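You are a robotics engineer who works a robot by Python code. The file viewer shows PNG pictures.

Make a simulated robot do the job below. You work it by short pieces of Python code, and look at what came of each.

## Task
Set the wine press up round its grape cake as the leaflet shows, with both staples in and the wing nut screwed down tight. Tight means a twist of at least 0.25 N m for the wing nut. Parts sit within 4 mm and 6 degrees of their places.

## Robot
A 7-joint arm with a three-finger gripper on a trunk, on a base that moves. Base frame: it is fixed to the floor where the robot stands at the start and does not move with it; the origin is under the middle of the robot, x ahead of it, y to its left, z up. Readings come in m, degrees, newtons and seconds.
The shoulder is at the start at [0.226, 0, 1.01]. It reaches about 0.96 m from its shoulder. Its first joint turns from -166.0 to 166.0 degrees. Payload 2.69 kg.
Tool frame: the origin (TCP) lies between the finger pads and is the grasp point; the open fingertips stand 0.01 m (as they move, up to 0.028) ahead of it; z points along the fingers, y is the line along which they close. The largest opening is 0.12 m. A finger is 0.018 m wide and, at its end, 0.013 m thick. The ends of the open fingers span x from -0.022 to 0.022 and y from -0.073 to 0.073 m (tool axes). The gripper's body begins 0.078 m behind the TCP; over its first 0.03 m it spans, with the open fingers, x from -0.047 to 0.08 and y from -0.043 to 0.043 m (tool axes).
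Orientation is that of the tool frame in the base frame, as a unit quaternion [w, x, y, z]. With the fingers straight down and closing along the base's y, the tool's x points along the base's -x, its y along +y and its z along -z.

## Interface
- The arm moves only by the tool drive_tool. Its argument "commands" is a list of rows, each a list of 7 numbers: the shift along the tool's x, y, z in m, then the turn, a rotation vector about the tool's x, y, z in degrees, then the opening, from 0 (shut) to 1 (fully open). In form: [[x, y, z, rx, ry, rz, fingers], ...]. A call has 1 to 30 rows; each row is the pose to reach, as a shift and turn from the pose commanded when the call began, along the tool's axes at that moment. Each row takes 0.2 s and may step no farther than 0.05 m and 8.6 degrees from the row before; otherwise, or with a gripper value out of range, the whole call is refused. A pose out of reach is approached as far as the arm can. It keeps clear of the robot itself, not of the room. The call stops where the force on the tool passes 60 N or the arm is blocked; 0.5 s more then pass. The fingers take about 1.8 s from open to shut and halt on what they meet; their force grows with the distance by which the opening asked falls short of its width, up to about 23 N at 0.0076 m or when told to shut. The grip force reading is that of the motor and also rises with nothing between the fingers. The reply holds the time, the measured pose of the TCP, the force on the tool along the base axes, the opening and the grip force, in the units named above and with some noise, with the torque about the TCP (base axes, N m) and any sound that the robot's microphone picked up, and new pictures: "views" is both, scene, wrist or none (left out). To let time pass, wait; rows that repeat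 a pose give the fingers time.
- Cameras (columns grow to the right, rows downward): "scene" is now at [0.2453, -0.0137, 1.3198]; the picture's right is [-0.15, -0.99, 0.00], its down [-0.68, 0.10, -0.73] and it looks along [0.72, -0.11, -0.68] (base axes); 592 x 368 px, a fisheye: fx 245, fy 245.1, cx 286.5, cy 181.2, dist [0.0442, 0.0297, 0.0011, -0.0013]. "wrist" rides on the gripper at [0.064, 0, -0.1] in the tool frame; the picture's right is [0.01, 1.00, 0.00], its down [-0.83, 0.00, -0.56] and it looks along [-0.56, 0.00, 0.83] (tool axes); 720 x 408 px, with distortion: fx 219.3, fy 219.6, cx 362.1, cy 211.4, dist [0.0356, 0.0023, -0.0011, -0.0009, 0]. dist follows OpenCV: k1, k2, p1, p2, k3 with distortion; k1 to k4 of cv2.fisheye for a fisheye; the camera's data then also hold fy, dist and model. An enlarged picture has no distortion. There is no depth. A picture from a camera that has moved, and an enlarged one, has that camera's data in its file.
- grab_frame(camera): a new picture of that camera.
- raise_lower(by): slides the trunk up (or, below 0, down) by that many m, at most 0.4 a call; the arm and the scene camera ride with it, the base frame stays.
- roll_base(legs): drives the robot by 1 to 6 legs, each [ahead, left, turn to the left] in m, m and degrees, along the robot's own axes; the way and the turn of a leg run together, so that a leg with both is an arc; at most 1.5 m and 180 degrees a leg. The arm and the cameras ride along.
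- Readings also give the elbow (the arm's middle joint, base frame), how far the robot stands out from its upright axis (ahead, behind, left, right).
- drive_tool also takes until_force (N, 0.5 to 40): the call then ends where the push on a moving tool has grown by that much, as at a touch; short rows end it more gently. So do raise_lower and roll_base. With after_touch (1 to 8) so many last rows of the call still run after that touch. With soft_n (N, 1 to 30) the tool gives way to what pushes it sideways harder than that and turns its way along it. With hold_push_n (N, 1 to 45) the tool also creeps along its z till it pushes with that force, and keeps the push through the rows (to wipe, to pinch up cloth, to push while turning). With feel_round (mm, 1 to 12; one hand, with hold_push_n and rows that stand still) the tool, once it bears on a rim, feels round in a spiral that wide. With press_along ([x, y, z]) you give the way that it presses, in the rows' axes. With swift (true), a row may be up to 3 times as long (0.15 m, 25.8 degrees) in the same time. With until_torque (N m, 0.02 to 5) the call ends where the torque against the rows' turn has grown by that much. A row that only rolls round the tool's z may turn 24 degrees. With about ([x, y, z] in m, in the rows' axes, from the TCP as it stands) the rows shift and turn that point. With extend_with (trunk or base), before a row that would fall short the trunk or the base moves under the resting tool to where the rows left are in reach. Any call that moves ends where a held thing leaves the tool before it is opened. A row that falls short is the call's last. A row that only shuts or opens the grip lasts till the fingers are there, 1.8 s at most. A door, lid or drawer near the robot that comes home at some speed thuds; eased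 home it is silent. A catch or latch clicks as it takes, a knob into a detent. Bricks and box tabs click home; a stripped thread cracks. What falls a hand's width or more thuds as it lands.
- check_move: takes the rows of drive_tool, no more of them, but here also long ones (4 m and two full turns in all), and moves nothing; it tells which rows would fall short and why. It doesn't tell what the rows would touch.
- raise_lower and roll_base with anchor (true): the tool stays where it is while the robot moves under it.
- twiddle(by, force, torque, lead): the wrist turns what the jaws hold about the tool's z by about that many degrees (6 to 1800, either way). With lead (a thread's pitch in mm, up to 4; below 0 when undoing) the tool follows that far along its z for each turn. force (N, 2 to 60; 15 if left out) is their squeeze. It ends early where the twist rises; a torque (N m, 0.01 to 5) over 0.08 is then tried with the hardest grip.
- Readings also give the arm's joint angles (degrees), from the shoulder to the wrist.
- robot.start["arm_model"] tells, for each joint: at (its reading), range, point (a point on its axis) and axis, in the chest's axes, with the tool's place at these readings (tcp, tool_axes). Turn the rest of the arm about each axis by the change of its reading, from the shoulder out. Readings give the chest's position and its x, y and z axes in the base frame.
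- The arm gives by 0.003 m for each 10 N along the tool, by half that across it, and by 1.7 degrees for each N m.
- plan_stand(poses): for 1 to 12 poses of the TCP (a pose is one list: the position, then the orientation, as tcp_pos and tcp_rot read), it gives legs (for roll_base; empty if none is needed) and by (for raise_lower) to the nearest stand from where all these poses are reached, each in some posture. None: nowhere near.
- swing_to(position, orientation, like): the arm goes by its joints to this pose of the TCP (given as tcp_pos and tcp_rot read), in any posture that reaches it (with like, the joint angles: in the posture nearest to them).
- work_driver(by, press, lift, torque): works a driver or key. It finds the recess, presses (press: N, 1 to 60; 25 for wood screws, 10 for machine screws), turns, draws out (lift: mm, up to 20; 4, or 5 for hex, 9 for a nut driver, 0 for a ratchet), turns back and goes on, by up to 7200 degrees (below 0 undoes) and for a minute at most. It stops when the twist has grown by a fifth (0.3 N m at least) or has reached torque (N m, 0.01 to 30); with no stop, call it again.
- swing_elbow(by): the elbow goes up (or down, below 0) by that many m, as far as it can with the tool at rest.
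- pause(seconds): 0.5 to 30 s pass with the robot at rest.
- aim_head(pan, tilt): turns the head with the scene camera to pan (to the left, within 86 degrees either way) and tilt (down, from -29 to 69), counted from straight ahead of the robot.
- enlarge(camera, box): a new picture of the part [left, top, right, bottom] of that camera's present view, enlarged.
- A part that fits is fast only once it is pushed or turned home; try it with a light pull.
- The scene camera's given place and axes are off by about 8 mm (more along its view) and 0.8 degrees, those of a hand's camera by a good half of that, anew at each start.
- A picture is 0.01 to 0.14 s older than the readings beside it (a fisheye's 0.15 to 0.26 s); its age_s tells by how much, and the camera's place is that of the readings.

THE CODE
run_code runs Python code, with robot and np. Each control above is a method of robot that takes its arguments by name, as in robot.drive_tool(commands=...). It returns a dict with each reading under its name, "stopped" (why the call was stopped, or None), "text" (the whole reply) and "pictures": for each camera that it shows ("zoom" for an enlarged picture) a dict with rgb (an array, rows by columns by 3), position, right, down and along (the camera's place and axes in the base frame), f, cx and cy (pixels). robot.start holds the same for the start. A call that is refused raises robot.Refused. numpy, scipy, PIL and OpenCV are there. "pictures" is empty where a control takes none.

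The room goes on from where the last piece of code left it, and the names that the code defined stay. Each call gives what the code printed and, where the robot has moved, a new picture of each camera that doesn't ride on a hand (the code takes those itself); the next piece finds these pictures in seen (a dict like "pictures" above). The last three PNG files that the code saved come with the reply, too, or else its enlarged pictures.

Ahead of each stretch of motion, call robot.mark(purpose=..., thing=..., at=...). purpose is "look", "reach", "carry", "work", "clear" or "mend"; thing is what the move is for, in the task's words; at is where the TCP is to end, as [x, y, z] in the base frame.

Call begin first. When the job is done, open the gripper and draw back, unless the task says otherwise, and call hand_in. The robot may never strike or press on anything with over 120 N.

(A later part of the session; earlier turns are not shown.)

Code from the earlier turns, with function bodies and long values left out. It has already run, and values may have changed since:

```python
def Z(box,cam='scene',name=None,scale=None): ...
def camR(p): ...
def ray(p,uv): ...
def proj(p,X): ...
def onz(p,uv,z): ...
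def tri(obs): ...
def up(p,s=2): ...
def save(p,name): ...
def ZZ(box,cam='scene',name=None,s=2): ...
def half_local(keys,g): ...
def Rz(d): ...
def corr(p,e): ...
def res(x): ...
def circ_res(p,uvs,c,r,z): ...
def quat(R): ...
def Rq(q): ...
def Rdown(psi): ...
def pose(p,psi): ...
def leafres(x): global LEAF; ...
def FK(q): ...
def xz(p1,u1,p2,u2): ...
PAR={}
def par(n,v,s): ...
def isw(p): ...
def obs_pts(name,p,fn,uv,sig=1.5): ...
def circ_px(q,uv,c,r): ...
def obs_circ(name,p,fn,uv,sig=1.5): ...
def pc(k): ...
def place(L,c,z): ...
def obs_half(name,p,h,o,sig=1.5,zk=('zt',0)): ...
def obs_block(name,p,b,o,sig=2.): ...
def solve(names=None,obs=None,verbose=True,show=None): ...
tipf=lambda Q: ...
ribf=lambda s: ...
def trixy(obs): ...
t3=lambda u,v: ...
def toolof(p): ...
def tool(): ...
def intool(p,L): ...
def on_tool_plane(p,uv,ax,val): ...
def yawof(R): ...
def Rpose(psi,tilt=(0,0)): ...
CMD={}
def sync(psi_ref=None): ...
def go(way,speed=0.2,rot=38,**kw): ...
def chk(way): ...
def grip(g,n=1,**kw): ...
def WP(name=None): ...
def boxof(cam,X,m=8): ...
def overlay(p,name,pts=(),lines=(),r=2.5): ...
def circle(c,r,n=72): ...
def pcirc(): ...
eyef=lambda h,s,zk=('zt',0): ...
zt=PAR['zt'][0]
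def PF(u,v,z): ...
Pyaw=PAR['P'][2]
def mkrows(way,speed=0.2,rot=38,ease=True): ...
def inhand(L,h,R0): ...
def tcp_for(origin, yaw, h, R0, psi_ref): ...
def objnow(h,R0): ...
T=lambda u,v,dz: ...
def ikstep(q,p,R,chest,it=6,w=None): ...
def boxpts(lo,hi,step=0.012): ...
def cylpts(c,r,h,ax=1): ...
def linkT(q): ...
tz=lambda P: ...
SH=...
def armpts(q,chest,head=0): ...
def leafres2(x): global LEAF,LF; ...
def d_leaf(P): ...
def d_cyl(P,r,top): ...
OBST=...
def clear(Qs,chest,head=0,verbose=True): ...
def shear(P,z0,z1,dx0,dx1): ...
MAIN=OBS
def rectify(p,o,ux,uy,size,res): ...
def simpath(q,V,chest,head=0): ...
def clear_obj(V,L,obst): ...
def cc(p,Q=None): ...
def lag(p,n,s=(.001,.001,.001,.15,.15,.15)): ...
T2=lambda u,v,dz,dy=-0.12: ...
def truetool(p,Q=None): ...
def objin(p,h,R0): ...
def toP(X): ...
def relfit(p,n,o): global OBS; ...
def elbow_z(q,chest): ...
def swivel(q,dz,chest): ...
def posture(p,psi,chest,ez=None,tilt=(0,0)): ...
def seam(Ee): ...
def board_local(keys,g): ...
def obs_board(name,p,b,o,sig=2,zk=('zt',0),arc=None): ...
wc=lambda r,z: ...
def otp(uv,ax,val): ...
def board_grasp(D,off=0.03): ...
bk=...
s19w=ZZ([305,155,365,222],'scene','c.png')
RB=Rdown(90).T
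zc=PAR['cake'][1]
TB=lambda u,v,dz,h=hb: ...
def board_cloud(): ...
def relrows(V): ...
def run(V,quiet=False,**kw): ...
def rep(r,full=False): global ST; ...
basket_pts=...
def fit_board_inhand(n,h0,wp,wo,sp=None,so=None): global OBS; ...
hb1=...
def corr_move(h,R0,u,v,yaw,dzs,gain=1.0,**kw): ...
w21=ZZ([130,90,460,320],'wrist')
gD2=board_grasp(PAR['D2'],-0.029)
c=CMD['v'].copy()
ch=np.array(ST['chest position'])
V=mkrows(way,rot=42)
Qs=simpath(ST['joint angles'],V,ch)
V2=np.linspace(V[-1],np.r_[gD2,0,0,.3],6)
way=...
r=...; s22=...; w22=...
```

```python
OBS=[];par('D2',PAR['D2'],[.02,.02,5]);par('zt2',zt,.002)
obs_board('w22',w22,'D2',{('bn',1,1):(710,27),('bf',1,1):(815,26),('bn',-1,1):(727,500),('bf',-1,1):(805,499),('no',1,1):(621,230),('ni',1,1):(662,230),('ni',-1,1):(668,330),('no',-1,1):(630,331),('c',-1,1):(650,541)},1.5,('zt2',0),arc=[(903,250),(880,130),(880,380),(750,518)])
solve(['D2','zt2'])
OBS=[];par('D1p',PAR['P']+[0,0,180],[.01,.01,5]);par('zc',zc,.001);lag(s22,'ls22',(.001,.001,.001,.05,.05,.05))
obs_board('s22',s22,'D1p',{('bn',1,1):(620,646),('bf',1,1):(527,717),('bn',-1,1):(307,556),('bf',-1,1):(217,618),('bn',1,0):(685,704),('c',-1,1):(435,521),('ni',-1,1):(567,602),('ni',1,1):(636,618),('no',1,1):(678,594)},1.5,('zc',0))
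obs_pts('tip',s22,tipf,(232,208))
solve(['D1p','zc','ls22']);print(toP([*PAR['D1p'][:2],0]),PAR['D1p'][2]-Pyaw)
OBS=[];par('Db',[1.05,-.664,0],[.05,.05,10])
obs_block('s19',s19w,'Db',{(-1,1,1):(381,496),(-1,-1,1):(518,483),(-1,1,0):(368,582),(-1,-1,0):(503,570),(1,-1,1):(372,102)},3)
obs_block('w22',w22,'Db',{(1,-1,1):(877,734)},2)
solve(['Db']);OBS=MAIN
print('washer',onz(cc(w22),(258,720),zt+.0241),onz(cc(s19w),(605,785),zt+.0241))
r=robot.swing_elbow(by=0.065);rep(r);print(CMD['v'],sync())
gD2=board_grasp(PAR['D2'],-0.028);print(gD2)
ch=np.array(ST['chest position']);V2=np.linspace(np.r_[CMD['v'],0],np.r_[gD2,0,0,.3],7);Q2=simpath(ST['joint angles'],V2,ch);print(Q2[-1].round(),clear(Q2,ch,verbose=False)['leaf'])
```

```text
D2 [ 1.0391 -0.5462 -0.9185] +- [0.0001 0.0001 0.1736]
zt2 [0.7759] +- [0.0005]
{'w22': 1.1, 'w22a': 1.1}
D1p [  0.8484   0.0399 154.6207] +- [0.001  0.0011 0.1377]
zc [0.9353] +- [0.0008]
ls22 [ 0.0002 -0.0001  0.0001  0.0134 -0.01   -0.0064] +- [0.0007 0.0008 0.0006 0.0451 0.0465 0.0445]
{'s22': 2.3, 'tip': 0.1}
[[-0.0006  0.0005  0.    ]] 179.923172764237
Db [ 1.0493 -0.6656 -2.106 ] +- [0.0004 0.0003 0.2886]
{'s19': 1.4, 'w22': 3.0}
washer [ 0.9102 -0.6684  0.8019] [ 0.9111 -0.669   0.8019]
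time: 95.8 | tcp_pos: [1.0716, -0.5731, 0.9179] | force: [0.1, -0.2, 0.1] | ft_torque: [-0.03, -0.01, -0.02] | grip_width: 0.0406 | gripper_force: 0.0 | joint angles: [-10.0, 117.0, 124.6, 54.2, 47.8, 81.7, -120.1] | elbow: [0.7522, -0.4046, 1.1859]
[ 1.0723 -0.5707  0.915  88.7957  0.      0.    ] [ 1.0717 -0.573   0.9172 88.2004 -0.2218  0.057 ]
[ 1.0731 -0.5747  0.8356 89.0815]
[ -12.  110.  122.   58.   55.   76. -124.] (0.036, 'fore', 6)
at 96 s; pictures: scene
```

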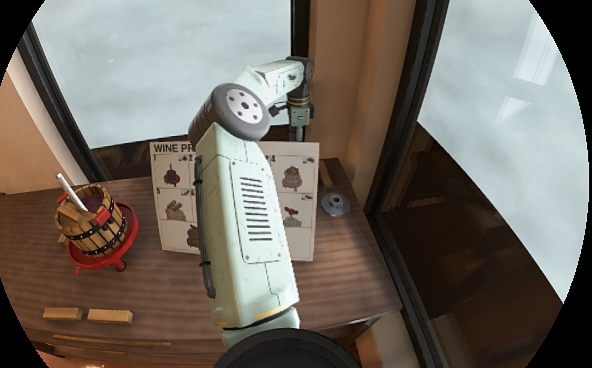

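```python
r=go([(gD2[0]+.0006,gD2[1]+.002,0.8345,gD2[3]+.4,0,0,.3)],speed=0.09)
clear(ST['joint angles'],np.array(ST['chest position']))
r=grip(0)
t_,R_=tool();hb=np.r_[R_.T@(np.r_[PAR['D2'][:2],zt-.001]-t_),0,0,0];print(hb);hb[1]=-0.0352
w23=ZZ([230,0,470,250],'wrist');overlay(w23,'a.png',[intool(w23,inhand(board_local(bk,PAR['bg']),hb,RB))])
TB2=lambda u,v,dz,h=hb:(*tcp_for(PF(u,v,zc+dz),Pyaw,h,RB,65),0)
c=CMD['v']
way=[(c[0],c[1],c[2]+.05,c[3],0,0,0),(1.06,-0.555,1.02,88,0,-4,0),(1.0,-0.49,1.125,85,0,-11,0),(0.93,-0.33,1.135,78,0,-11,0),(0.895,-0.15,1.11,70,0,-5,0),TB2(0.035,-0.015,0.07),TB2(0.008,0,0.034)]
ch=np.array(ST['chest position']);V=mkrows(way);Qs=simpath(ST['joint angles'],V,ch);print(Qs[::3].round(),Qs[-1].round());b=clear(Qs,ch)
clear_obj(V,inhand(board_cloud(),hb,RB),{'leaf':d_leaf,'spindle':OBST['spindle'],'basket':lambda P:d_cyl(P,.082,.961),'tray':lambda P:d_cyl(P,.15,.85)})
r=chk(way)
```

```text
time: 97.5 | tcp_pos: [1.0725, -0.5733, 0.8344] | force: [0.2, -0.6, -0.5] | ft_torque: [0.02, 0.03, 0.02] | grip_width: 0.0375 | gripper_force: 0.1 | joint angles: [-12.6, 108.0, 118.7, 57.5, 58.7, 77.4, -125.4] | elbow: [0.7698, -0.3903, 1.1318] | joints allow a turn about the tool's z of: [300.0, -50.0]
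   cmd [ 1.0737 -0.5727  0.8345 89.4815  0.      0.    ] meas [ 1.0735 -0.5735  0.8344 89.2491 -0.1968  0.0532]
{'leaf': (0.03, 'fore', 0), 'spindle': (0.357, 'elbow', 0), 'basket': (0.297, 'elbow', 0), 'rwall': (0.142, 'wrist', 0), 'bwall': (0.075, 'wrist', 0)}
time: 98.4 | tcp_pos: [1.0726, -0.5733, 0.8345] | force: [0.3, -0.3, -0.3] | mean force: [0.11, 0.11, 0.36] | ft_torque: [0.01, -0.03, 0.02] | grip_width: 0.02 | gripper_force: 22.8 | joint angles: [-12.6, 108.0, 118.7, 57.4, 58.7, 77.4, -125.3] | elbow: [0.7698, -0.3903, 1.1318] | joints allow a turn about the tool's z of: [300.0, -50.0]
   cmd [ 1.0737 -0.5727  0.8345 89.4815  0.      0.    ] meas [ 1.0736 -0.5734  0.8344 89.231  -0.1969  0.0382]
[ 0.027  -0.0348  0.0575  0.      0.      0.    ]
[[ -13.  110.  118.   57.   58.   79. -125.]
 [ -15.  117.  110.   55.   58.   89. -124.]
 [ -26.  123.   95.   63.   63.   95. -125.]
 [ -44.  120.   74.   78.   70.  102. -124.]
 [ -60.  115.   65.   85.   71.  106. -112.]
 [ -71.  114.   66.   82.   71.  108.  -93.]
 [ -73.  114.   74.   68.   73.  109.  -69.]
 [ -71.  112.   84.   53.   76.  107.  -50.]] [-74. 111.  86.  57.  74. 104. -50.]
{'leaf': (0.045, 'fore', 0), 'spindle': (0.001, 'fing', 23), 'basket': (0.022, 'fing', 23), 'rwall': (0.149, 'wrist', 0), 'bwall': (0.075, 'wrist', 0)}
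{'leaf': (0.0249, 11), 'spindle': (0.0055, 22), 'basket': (0.0083, 22), 'tray': (0.1193, 22)}
24 every row is in reach
at 98 s; pictures: scene, a.png
```

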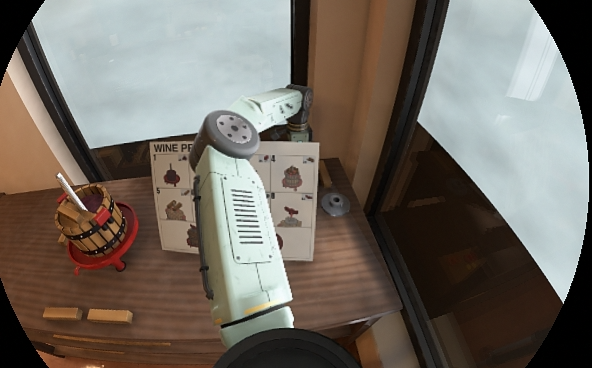

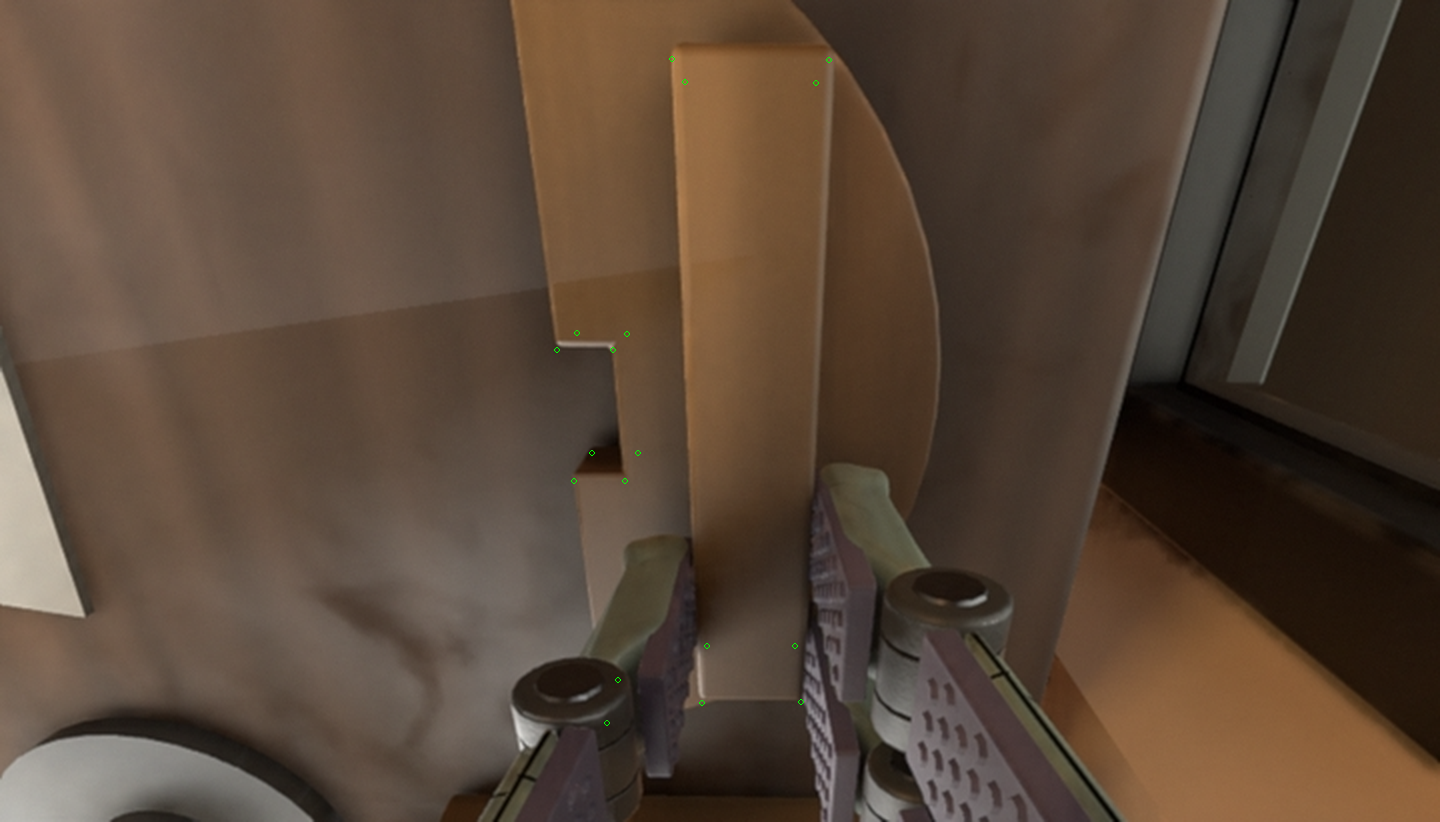

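```python
hb2=fit_board_inhand('hb2',hb,w23,{('bn',1,1):(673,48),('bf',1,1):(834,50),('no',1,1):(557,346),('ni',1,1):(614,346),('ni',-1,1):(624,472),('no',-1,1):(574,472),('bn',-1,1):(700,700),('bf',-1,1):(803,699)})
TB2=lambda u,v,dz,h=hb2:(*tcp_for(PF(u,v,zc+dz),Pyaw,h,RB,65),0)
way=[(c[0],c[1],c[2]+.05,c[3],0,0,0),(1.06,-0.555,1.02,88,0,-4,0),(1.0,-0.49,1.13,85,0,-12,0),(0.93,-0.33,1.14,78,0,-12,0),(0.895,-0.15,1.11,70,0,-5,0),TB2(0.04,-0.012,0.07),TB2(0.012,0,0.036)]
r=chk(way)
if not r.get('would fall short'):
    robot.mark(purpose='carry',thing='second half board',at=[float(x) for x in TB2(0,0,0)[:3]])
    r=go(way)
    print(objnow(hb2,RB))
    w24=ZZ([130,0,500,250],'wrist');overlay(w24,'a.png',basket_pts()+[intool(w24,inhand(board_local(bk,PAR['bg']),hb2,RB)),place(board_local(bk,PAR['bg']),PAR['D1p'],zc)])
    s24=ZZ(boxof('scene',np.r_[circle(PF(0,0,.95),.1),[PF(0,0,1.075)]],3),'scene');overlay(s24,'b.png',[intool(w24,inhand(board_local(bk,PAR['bg']),hb2,RB))])
```

```text
hb2 [ 0.0282 -0.0349  0.0572 -0.2232  0.3188  0.2096] +- [0.0004 0.0002 0.0004 0.4109 0.6732 0.1468]
lag [0. 0. 0.] +- [0.0015 0.0015 0.0015]
{'w': 1.8}
24 every row is in reach
time: 103.5 | tcp_pos: [0.8831, -0.0097, 1.0283] | force: [-0.1, 0.7, -0.7] | ft_torque: [-0.08, 0.0, 0.01] | grip_width: 0.02 | gripper_force: 23.3 | joint angles: [-71.6, 107.4, 80.0, 55.6, 80.7, 108.4, -51.0] | elbow: [0.5627, -0.1205, 1.1477] | joints allow a turn about the tool's z of: [220.0, -120.0]
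   cmd [ 0.8795 -0.0061  1.0286 64.907  -0.1934  0.3377] meas [ 0.8826 -0.0093  1.0269 64.4253 -0.2626  0.6443]
(array([ 0.0162, -0.0015,  0.9697]), np.float64(-0.4824171696026305), array([0.245 , 0.1954]))
at 104 s; pictures: scene, a.png, b.png
```

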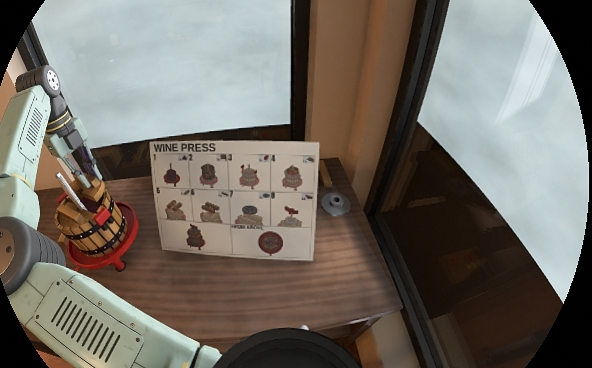

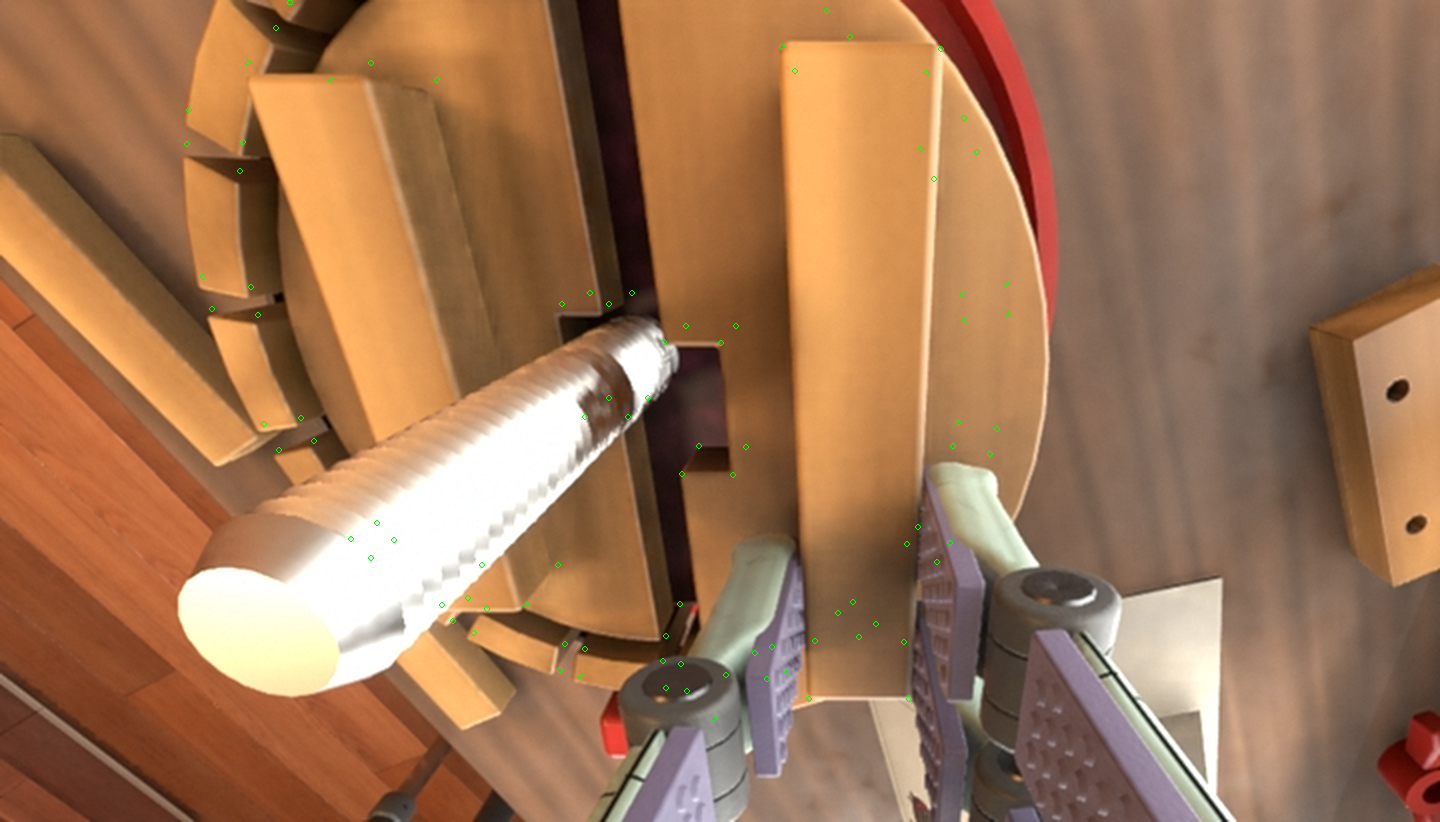

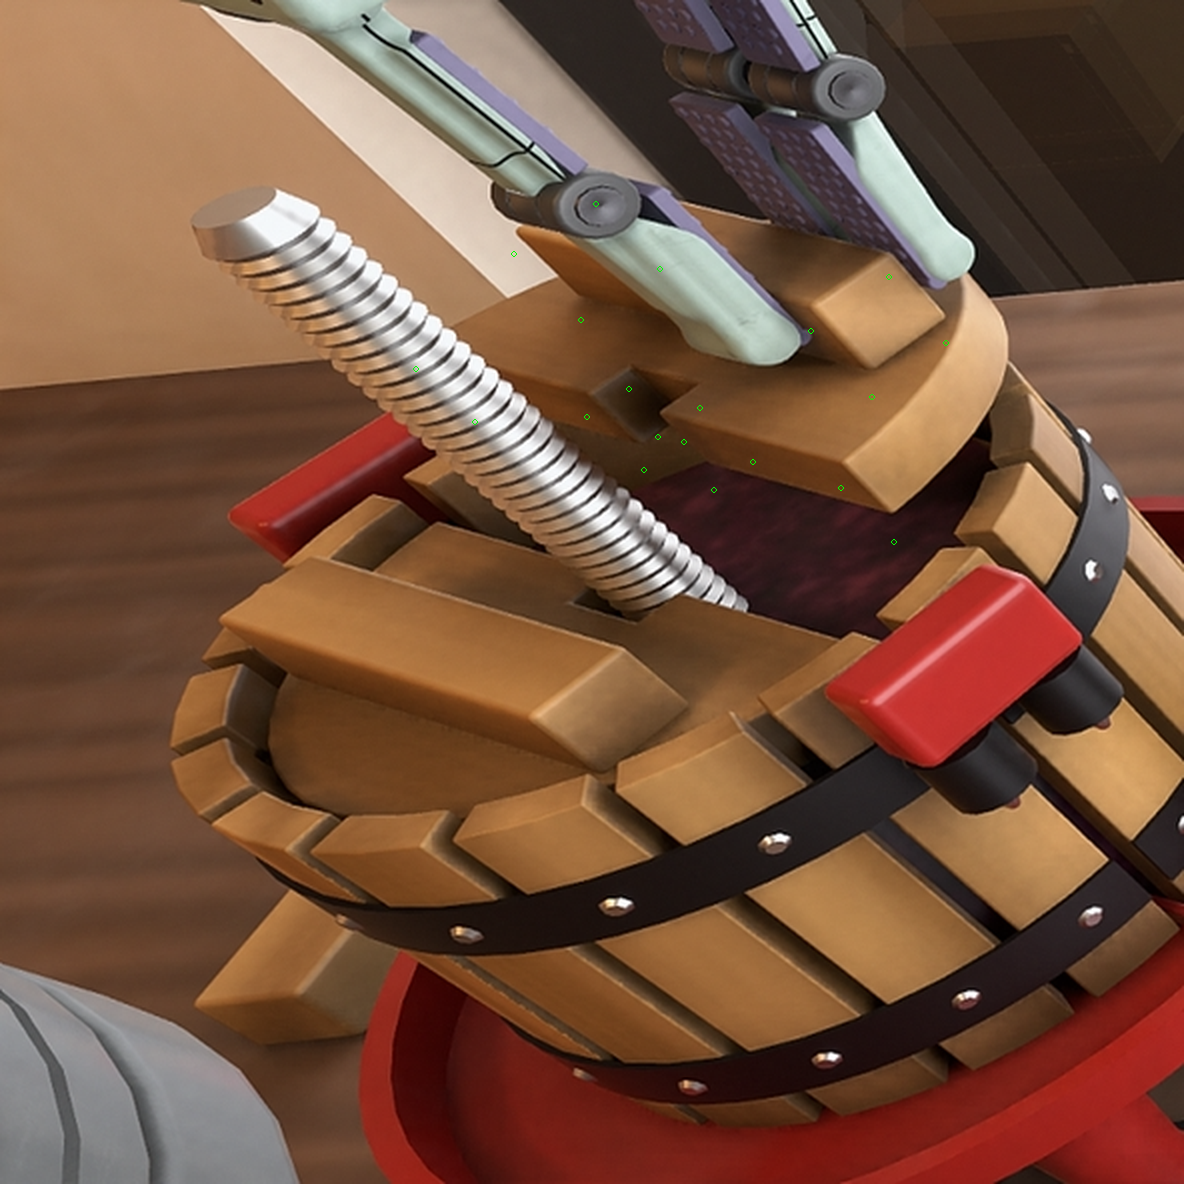

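```python
uv,yw,tl=objnow(hb2,RB);c=CMD['v'].copy();d=Rz(Pyaw)@[-0.0135,0.0003,0]
r=run([(c[0]+d[0]*f,c[1]+d[1]*f,c[2]-0.004*f,c[3]+.3*f,c[4],c[5]-.2*f,0) for f in (.3,.62,.85,.96,1)])
print(objnow(hb2,RB))
w25=ZZ([130,0,500,250],'wrist');overlay(w25,'a.png',basket_pts()+[place(board_local(bk,PAR['bg']),PAR['D1p'],zc)],[circle(*pc('tip')(PAR))])
s25=ZZ(boxof('scene',np.r_[circle(PF(0,0,.95),.1),[PF(0,0,1.075)]],3),'scene');overlay(s25,'b.png',[intool(w25,inhand(board_local(bk,PAR['bg']),hb2,RB))])
```

```text
time: 104.6 | tcp_pos: [0.8713, -0.0016, 1.0259] | force: [0.1, -0.1, -1.5] | ft_torque: [-0.05, 0.0, -0.01] | grip_width: 0.02 | gripper_force: 22.8 | joint angles: [-73.6, 107.0, 79.7, 57.1, 80.5, 108.1, -51.1] | elbow: [0.5486, -0.1168, 1.1468] | joints allow a turn about the tool's z of: [220.0, -120.0]
   cmd [ 0.8674 -0.0001  1.0246 65.207  -0.1934  0.1377] meas [ 0.8716 -0.0007  1.0249 65.1058 -0.3052  0.4412]
(array([0.0024, 0.0012, 0.9676]), np.float64(0.19889525152238008), array([0.047 , 0.1445]))
at 105 s; pictures: scene, a.png, b.png
```

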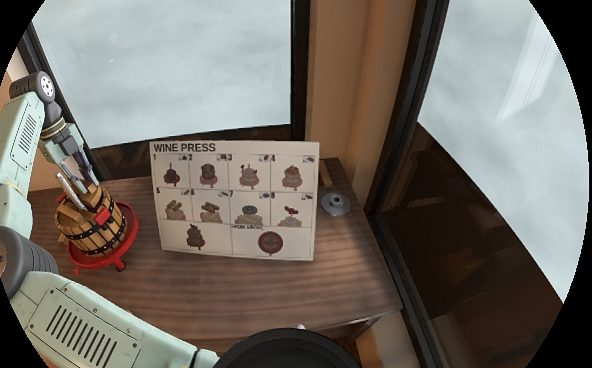

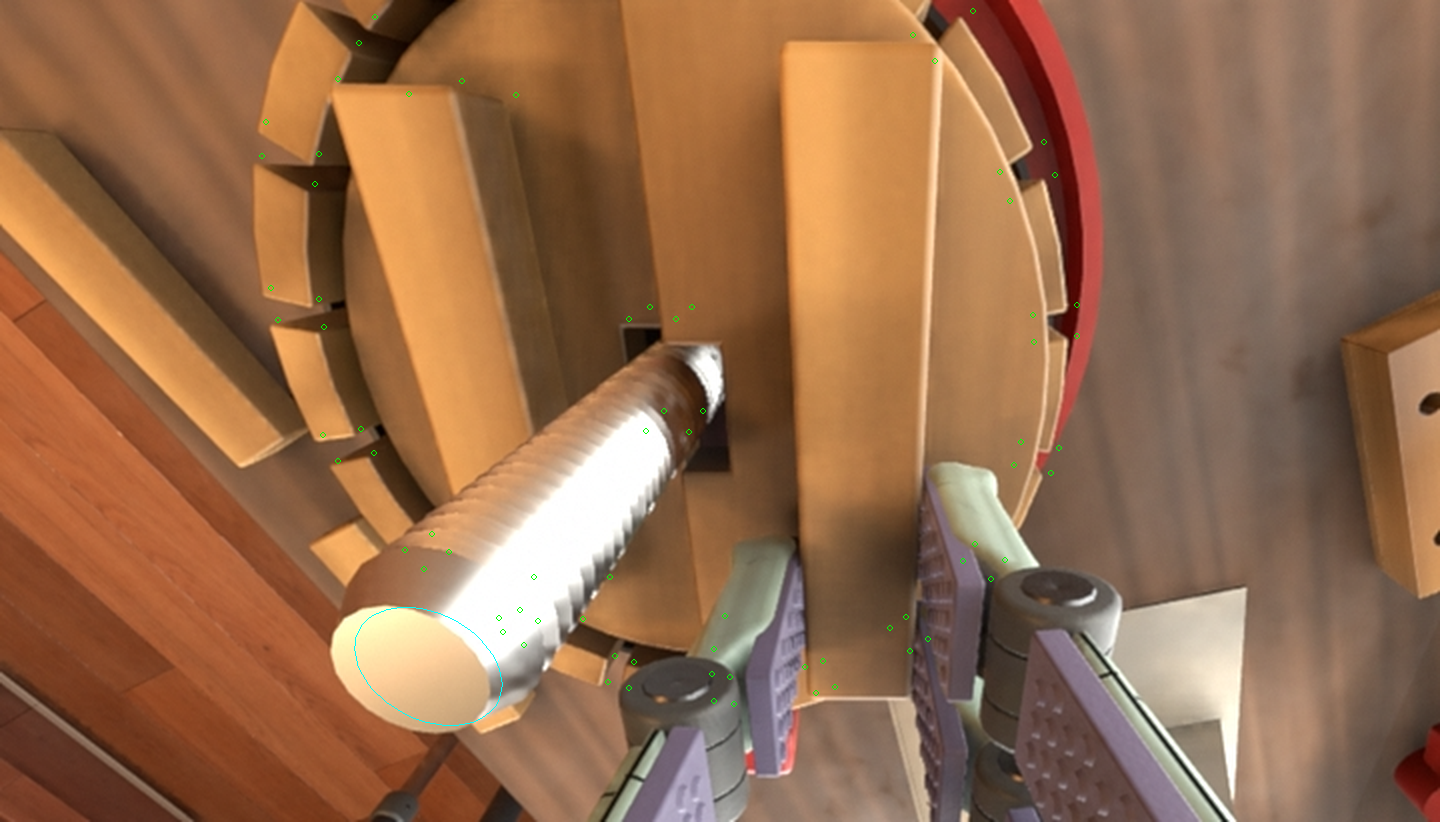

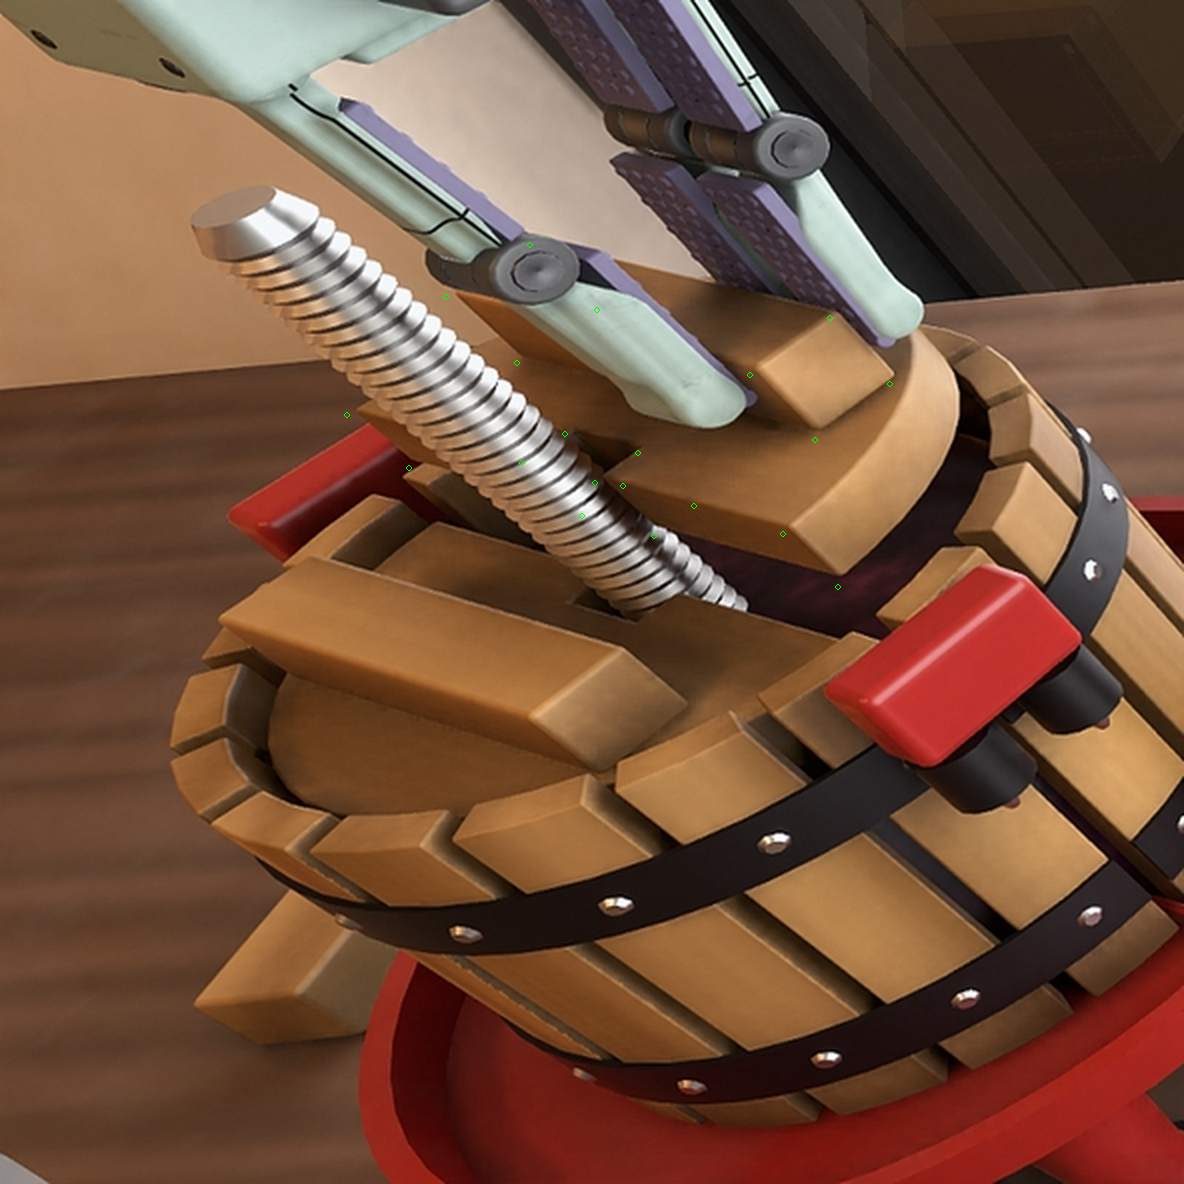

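```python
c=CMD['v'].copy();d=Rz(Pyaw)@[-0.0028,-0.0017,0]
r=run([(c[0]+d[0]*f,c[1]+d[1]*f,c[2]+dz,c[3]-.1*f,c[4],c[5],0) for f,dz in ((.6,-.001),(1,-.003),(1,-.006),(1,-.010),(1,-.014),(1,-.018),(1,-.022),(1,-.026),(1,-.029),(1,-.031),(1,-.032),(1,-.033),(1,-.034),(1,-.035),(1,-.036))],until_force=3.5)
print(objnow(hb2,RB))
w26=ZZ([130,0,500,250],'wrist');overlay(w26,'a.png',basket_pts()+[place(board_local(bk,PAR['bg']),PAR['D1p'],zc)],[circle(*pc('tip')(PAR))])
s26=ZZ(boxof('scene',np.r_[circle(PF(0,0,.95),.1),[PF(0,0,1.075)]],3),'scene');overlay(s26,'b.png',[place(board_local(bk,PAR['bg']),PAR['P'],zc)])
```

```text
time: 108.1 | tcp_pos: [0.8662, -0.0008, 0.993] | force: [0.6, -0.2, 0.1] | ft_torque: [0.0, -0.08, 0.0] | grip_width: 0.02 | gripper_force: 22.8 | joint angles: [-76.5, 104.4, 80.4, 62.9, 81.2, 105.1, -53.3] | elbow: [0.5342, -0.1037, 1.1307] | joints allow a turn about the tool's z of: [220.0, -120.0] | stopped in row 15: the force on the tool changed by as much as was asked; the commanded pose now lies on the row's line, as far along as the tool got
   cmd [ 0.8642 -0.0004  0.9918 65.107  -0.1934  0.1377] meas [ 0.8658 -0.0019  0.9918 65.0591 -0.1979  0.314 ]
(array([-0.0022, -0.0021,  0.9346]), np.float64(0.15207224573489952), array([-0.0224, -0.0066]))
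at 108 s; pictures: scene, a.png, b.png
```

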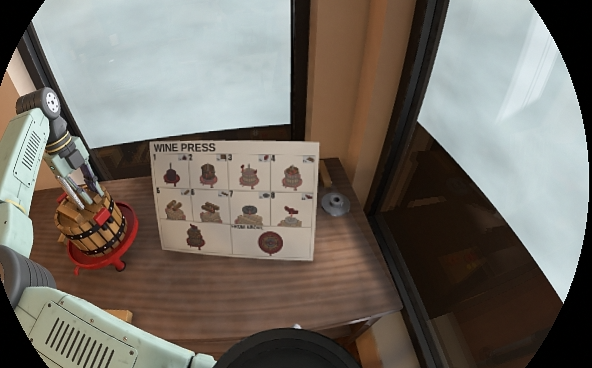

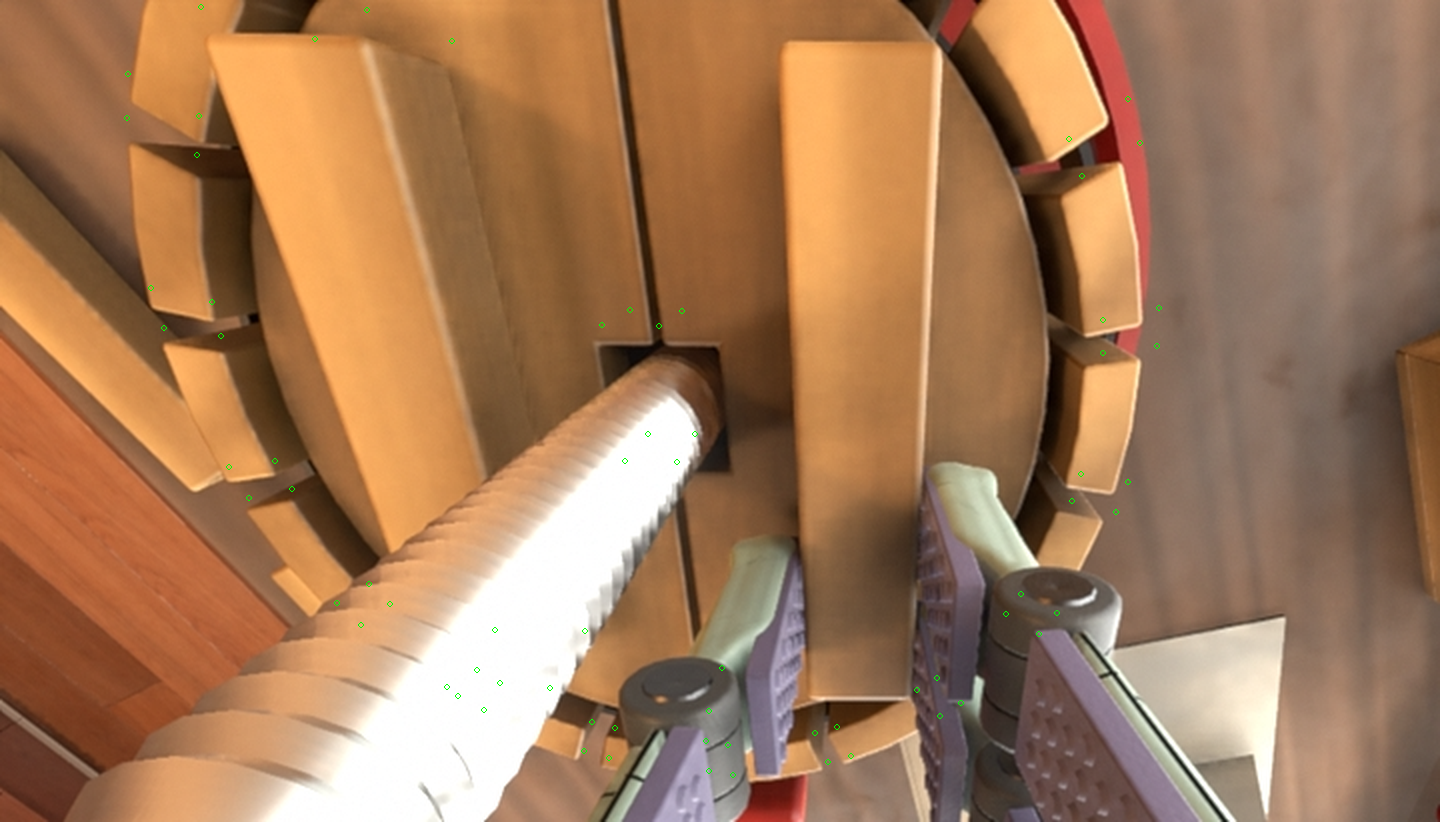

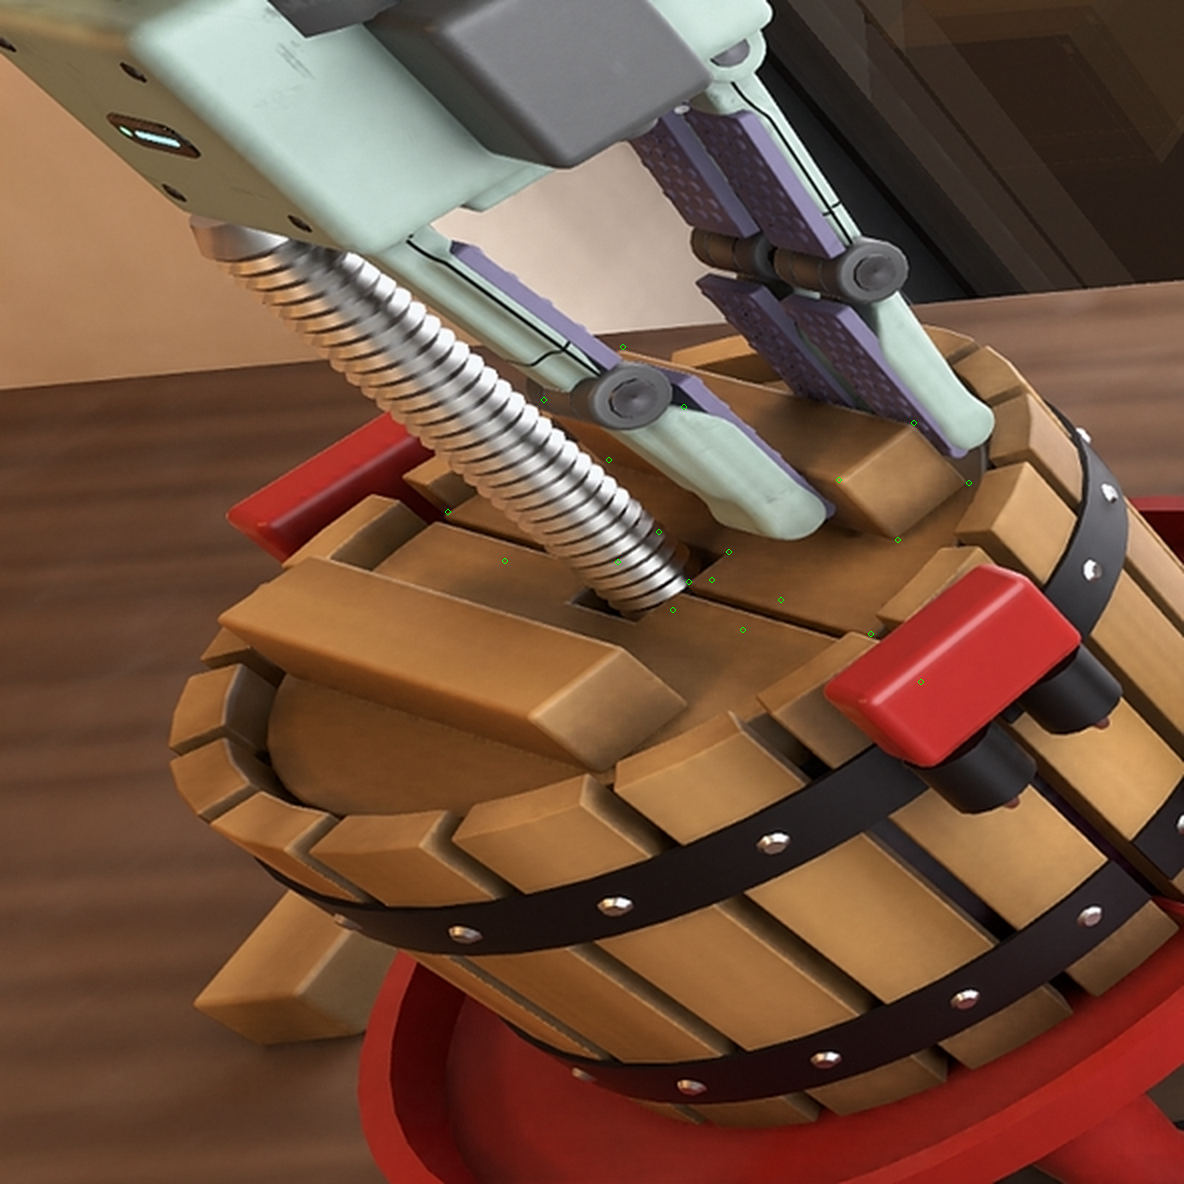

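```python
c=CMD['v'].copy()
def block_grasp(B,off): return np.r_[place([off,0,0],B,zt+0.0226-0.014+0.0305)[0],B[2]]
gD=block_grasp(PAR['Db'],-0.03);print(gD)
robot.mark(purpose='clear',thing='second half board',at=[float(c[0]),float(c[1]),1.03])
r=grip(0.26)
way=[(c[0],c[1]-.004,1.03,64,0,0,.26),(0.865,-0.10,1.075,56,0,0,.3),(0.895,-0.36,1.105,33,0,-6,.33),(0.96,-0.53,1.10,15,0,-6,.36),(1.008,-0.64,1.0,1,0,0,.38),(gD[0]-.002,gD[1]+.003,0.905,gD[3],0,0,.38)]
ch=np.array(ST['chest position']);V=mkrows(way);Qs=simpath(ST['joint angles'],V,ch);b=clear(Qs[2:],ch);clear(Qs[-1],ch)
r=chk(way)
if not r.get('would fall short') and b['leaf'][0]>0.02:
    robot.mark(purpose='reach',thing='first block',at=[float(x) for x in gD[:3]])
    r=go(way)
    clear(ST['joint angles'],np.array(ST['chest position']))
    BK=np.array([(a,b_,t) for a in (-1,1) for b_ in (-1,1) for t in (0,1)],float)*[.5,.5,1]*PAR['bd']
    w27=ZZ([230,80,490,320],'wrist');overlay(w27,'a.png',[place(BK,PAR['Db'],zt)])
    s27=ZZ(boxof('scene',np.r_[circle(PF(0,0,.95),.1),[PF(0,0,1.075)]],3),'scene','b.png')
    V2=np.linspace(np.r_[CMD['v'],0],np.r_[gD,0,0,.3],8)
    for dz in (.05,.07,.09):
        q=swivel(ST['joint angles'],dz,ch);Q2=simpath(q,V2,ch);print(dz,q.round(),Q2[-1].round(),clear(Q2,ch,verbose=False)['leaf'])
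```

```text
[ 1.0193 -0.6645  0.8169 -2.106 ]
time: 108.7 | tcp_pos: [0.8678, -0.0007, 0.9923] | force: [-1.0, 0.7, 0.9] | mean force: [-0.36, -0.16, 0.56] | ft_torque: [-0.02, 0.05, -0.02] | grip_width: 0.0316 | gripper_force: 0.1 | joint angles: [-76.2, 104.4, 80.4, 62.0, 81.0, 105.4, -52.8] | elbow: [0.5394, -0.107, 1.1294] | joints allow a turn about the tool's z of: [220.0, -120.0]
   cmd [ 0.8642 -0.0004  0.9918 65.107  -0.1934  0.1377] meas [ 0.8672 -0.0005  0.9922 65.1    -0.6248  0.3065]
{'leaf': (0.025, 'fing', 11), 'spindle': (0.045, 'fing', 0), 'basket': (0.057, 'fing', 0), 'rwall': (0.062, 'wrist', 21), 'bwall': (0.097, 'cam', 21)}
{'leaf': (0.04, 'l4', 0), 'spindle': (0.375, 'elbow', 0), 'basket': (0.295, 'elbow', 0), 'rwall': (0.062, 'wrist', 0), 'bwall': (0.097, 'cam', 0)}
24 every row is in reach
time: 114.0 | tcp_pos: [1.0182, -0.6629, 0.907] | force: [0.3, 0.9, 0.2] | ft_torque: [-0.03, 0.01, 0.03] | grip_width: 0.0447 | gripper_force: 0.1 | joint angles: [-11.7, 102.3, 91.4, 64.9, 77.9, 93.9, -50.5] | elbow: [0.774, -0.4001, 1.1089] | joints allow a turn about the tool's z of: [220.0, -120.0]
   cmd [ 1.0173 -0.6615  0.905  -2.106   0.      0.    ] meas [ 1.0174 -0.6633  0.9075 -2.5498 -0.1737  0.3899]
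{'leaf': (0.046, 'l4', 0), 'spindle': (0.379, 'elbow', 0), 'basket': (0.301, 'elbow', 0), 'rwall': (0.055, 'wrist', 0), 'bwall': (0.099, 'cam', 0)}
0.05 [-10. 112. 108.  65.  62.  85. -47.] [-10. 105. 111.  67.  68.  78. -50.] (0.009, 'fore', 7)
0.07 [ -8. 116. 115.  65.  55.  81. -45.] [ -9. 108. 115.  67.  63.  75. -49.] (0.015, 'fore', 7)
0.09 [ -5. 121. 125.  65.  46.  77. -42.] [ -8. 110. 119.  67.  59.  73. -47.] (0.02, 'fore', 7)
at 114 s; pictures: scene, a.png, b.png
```

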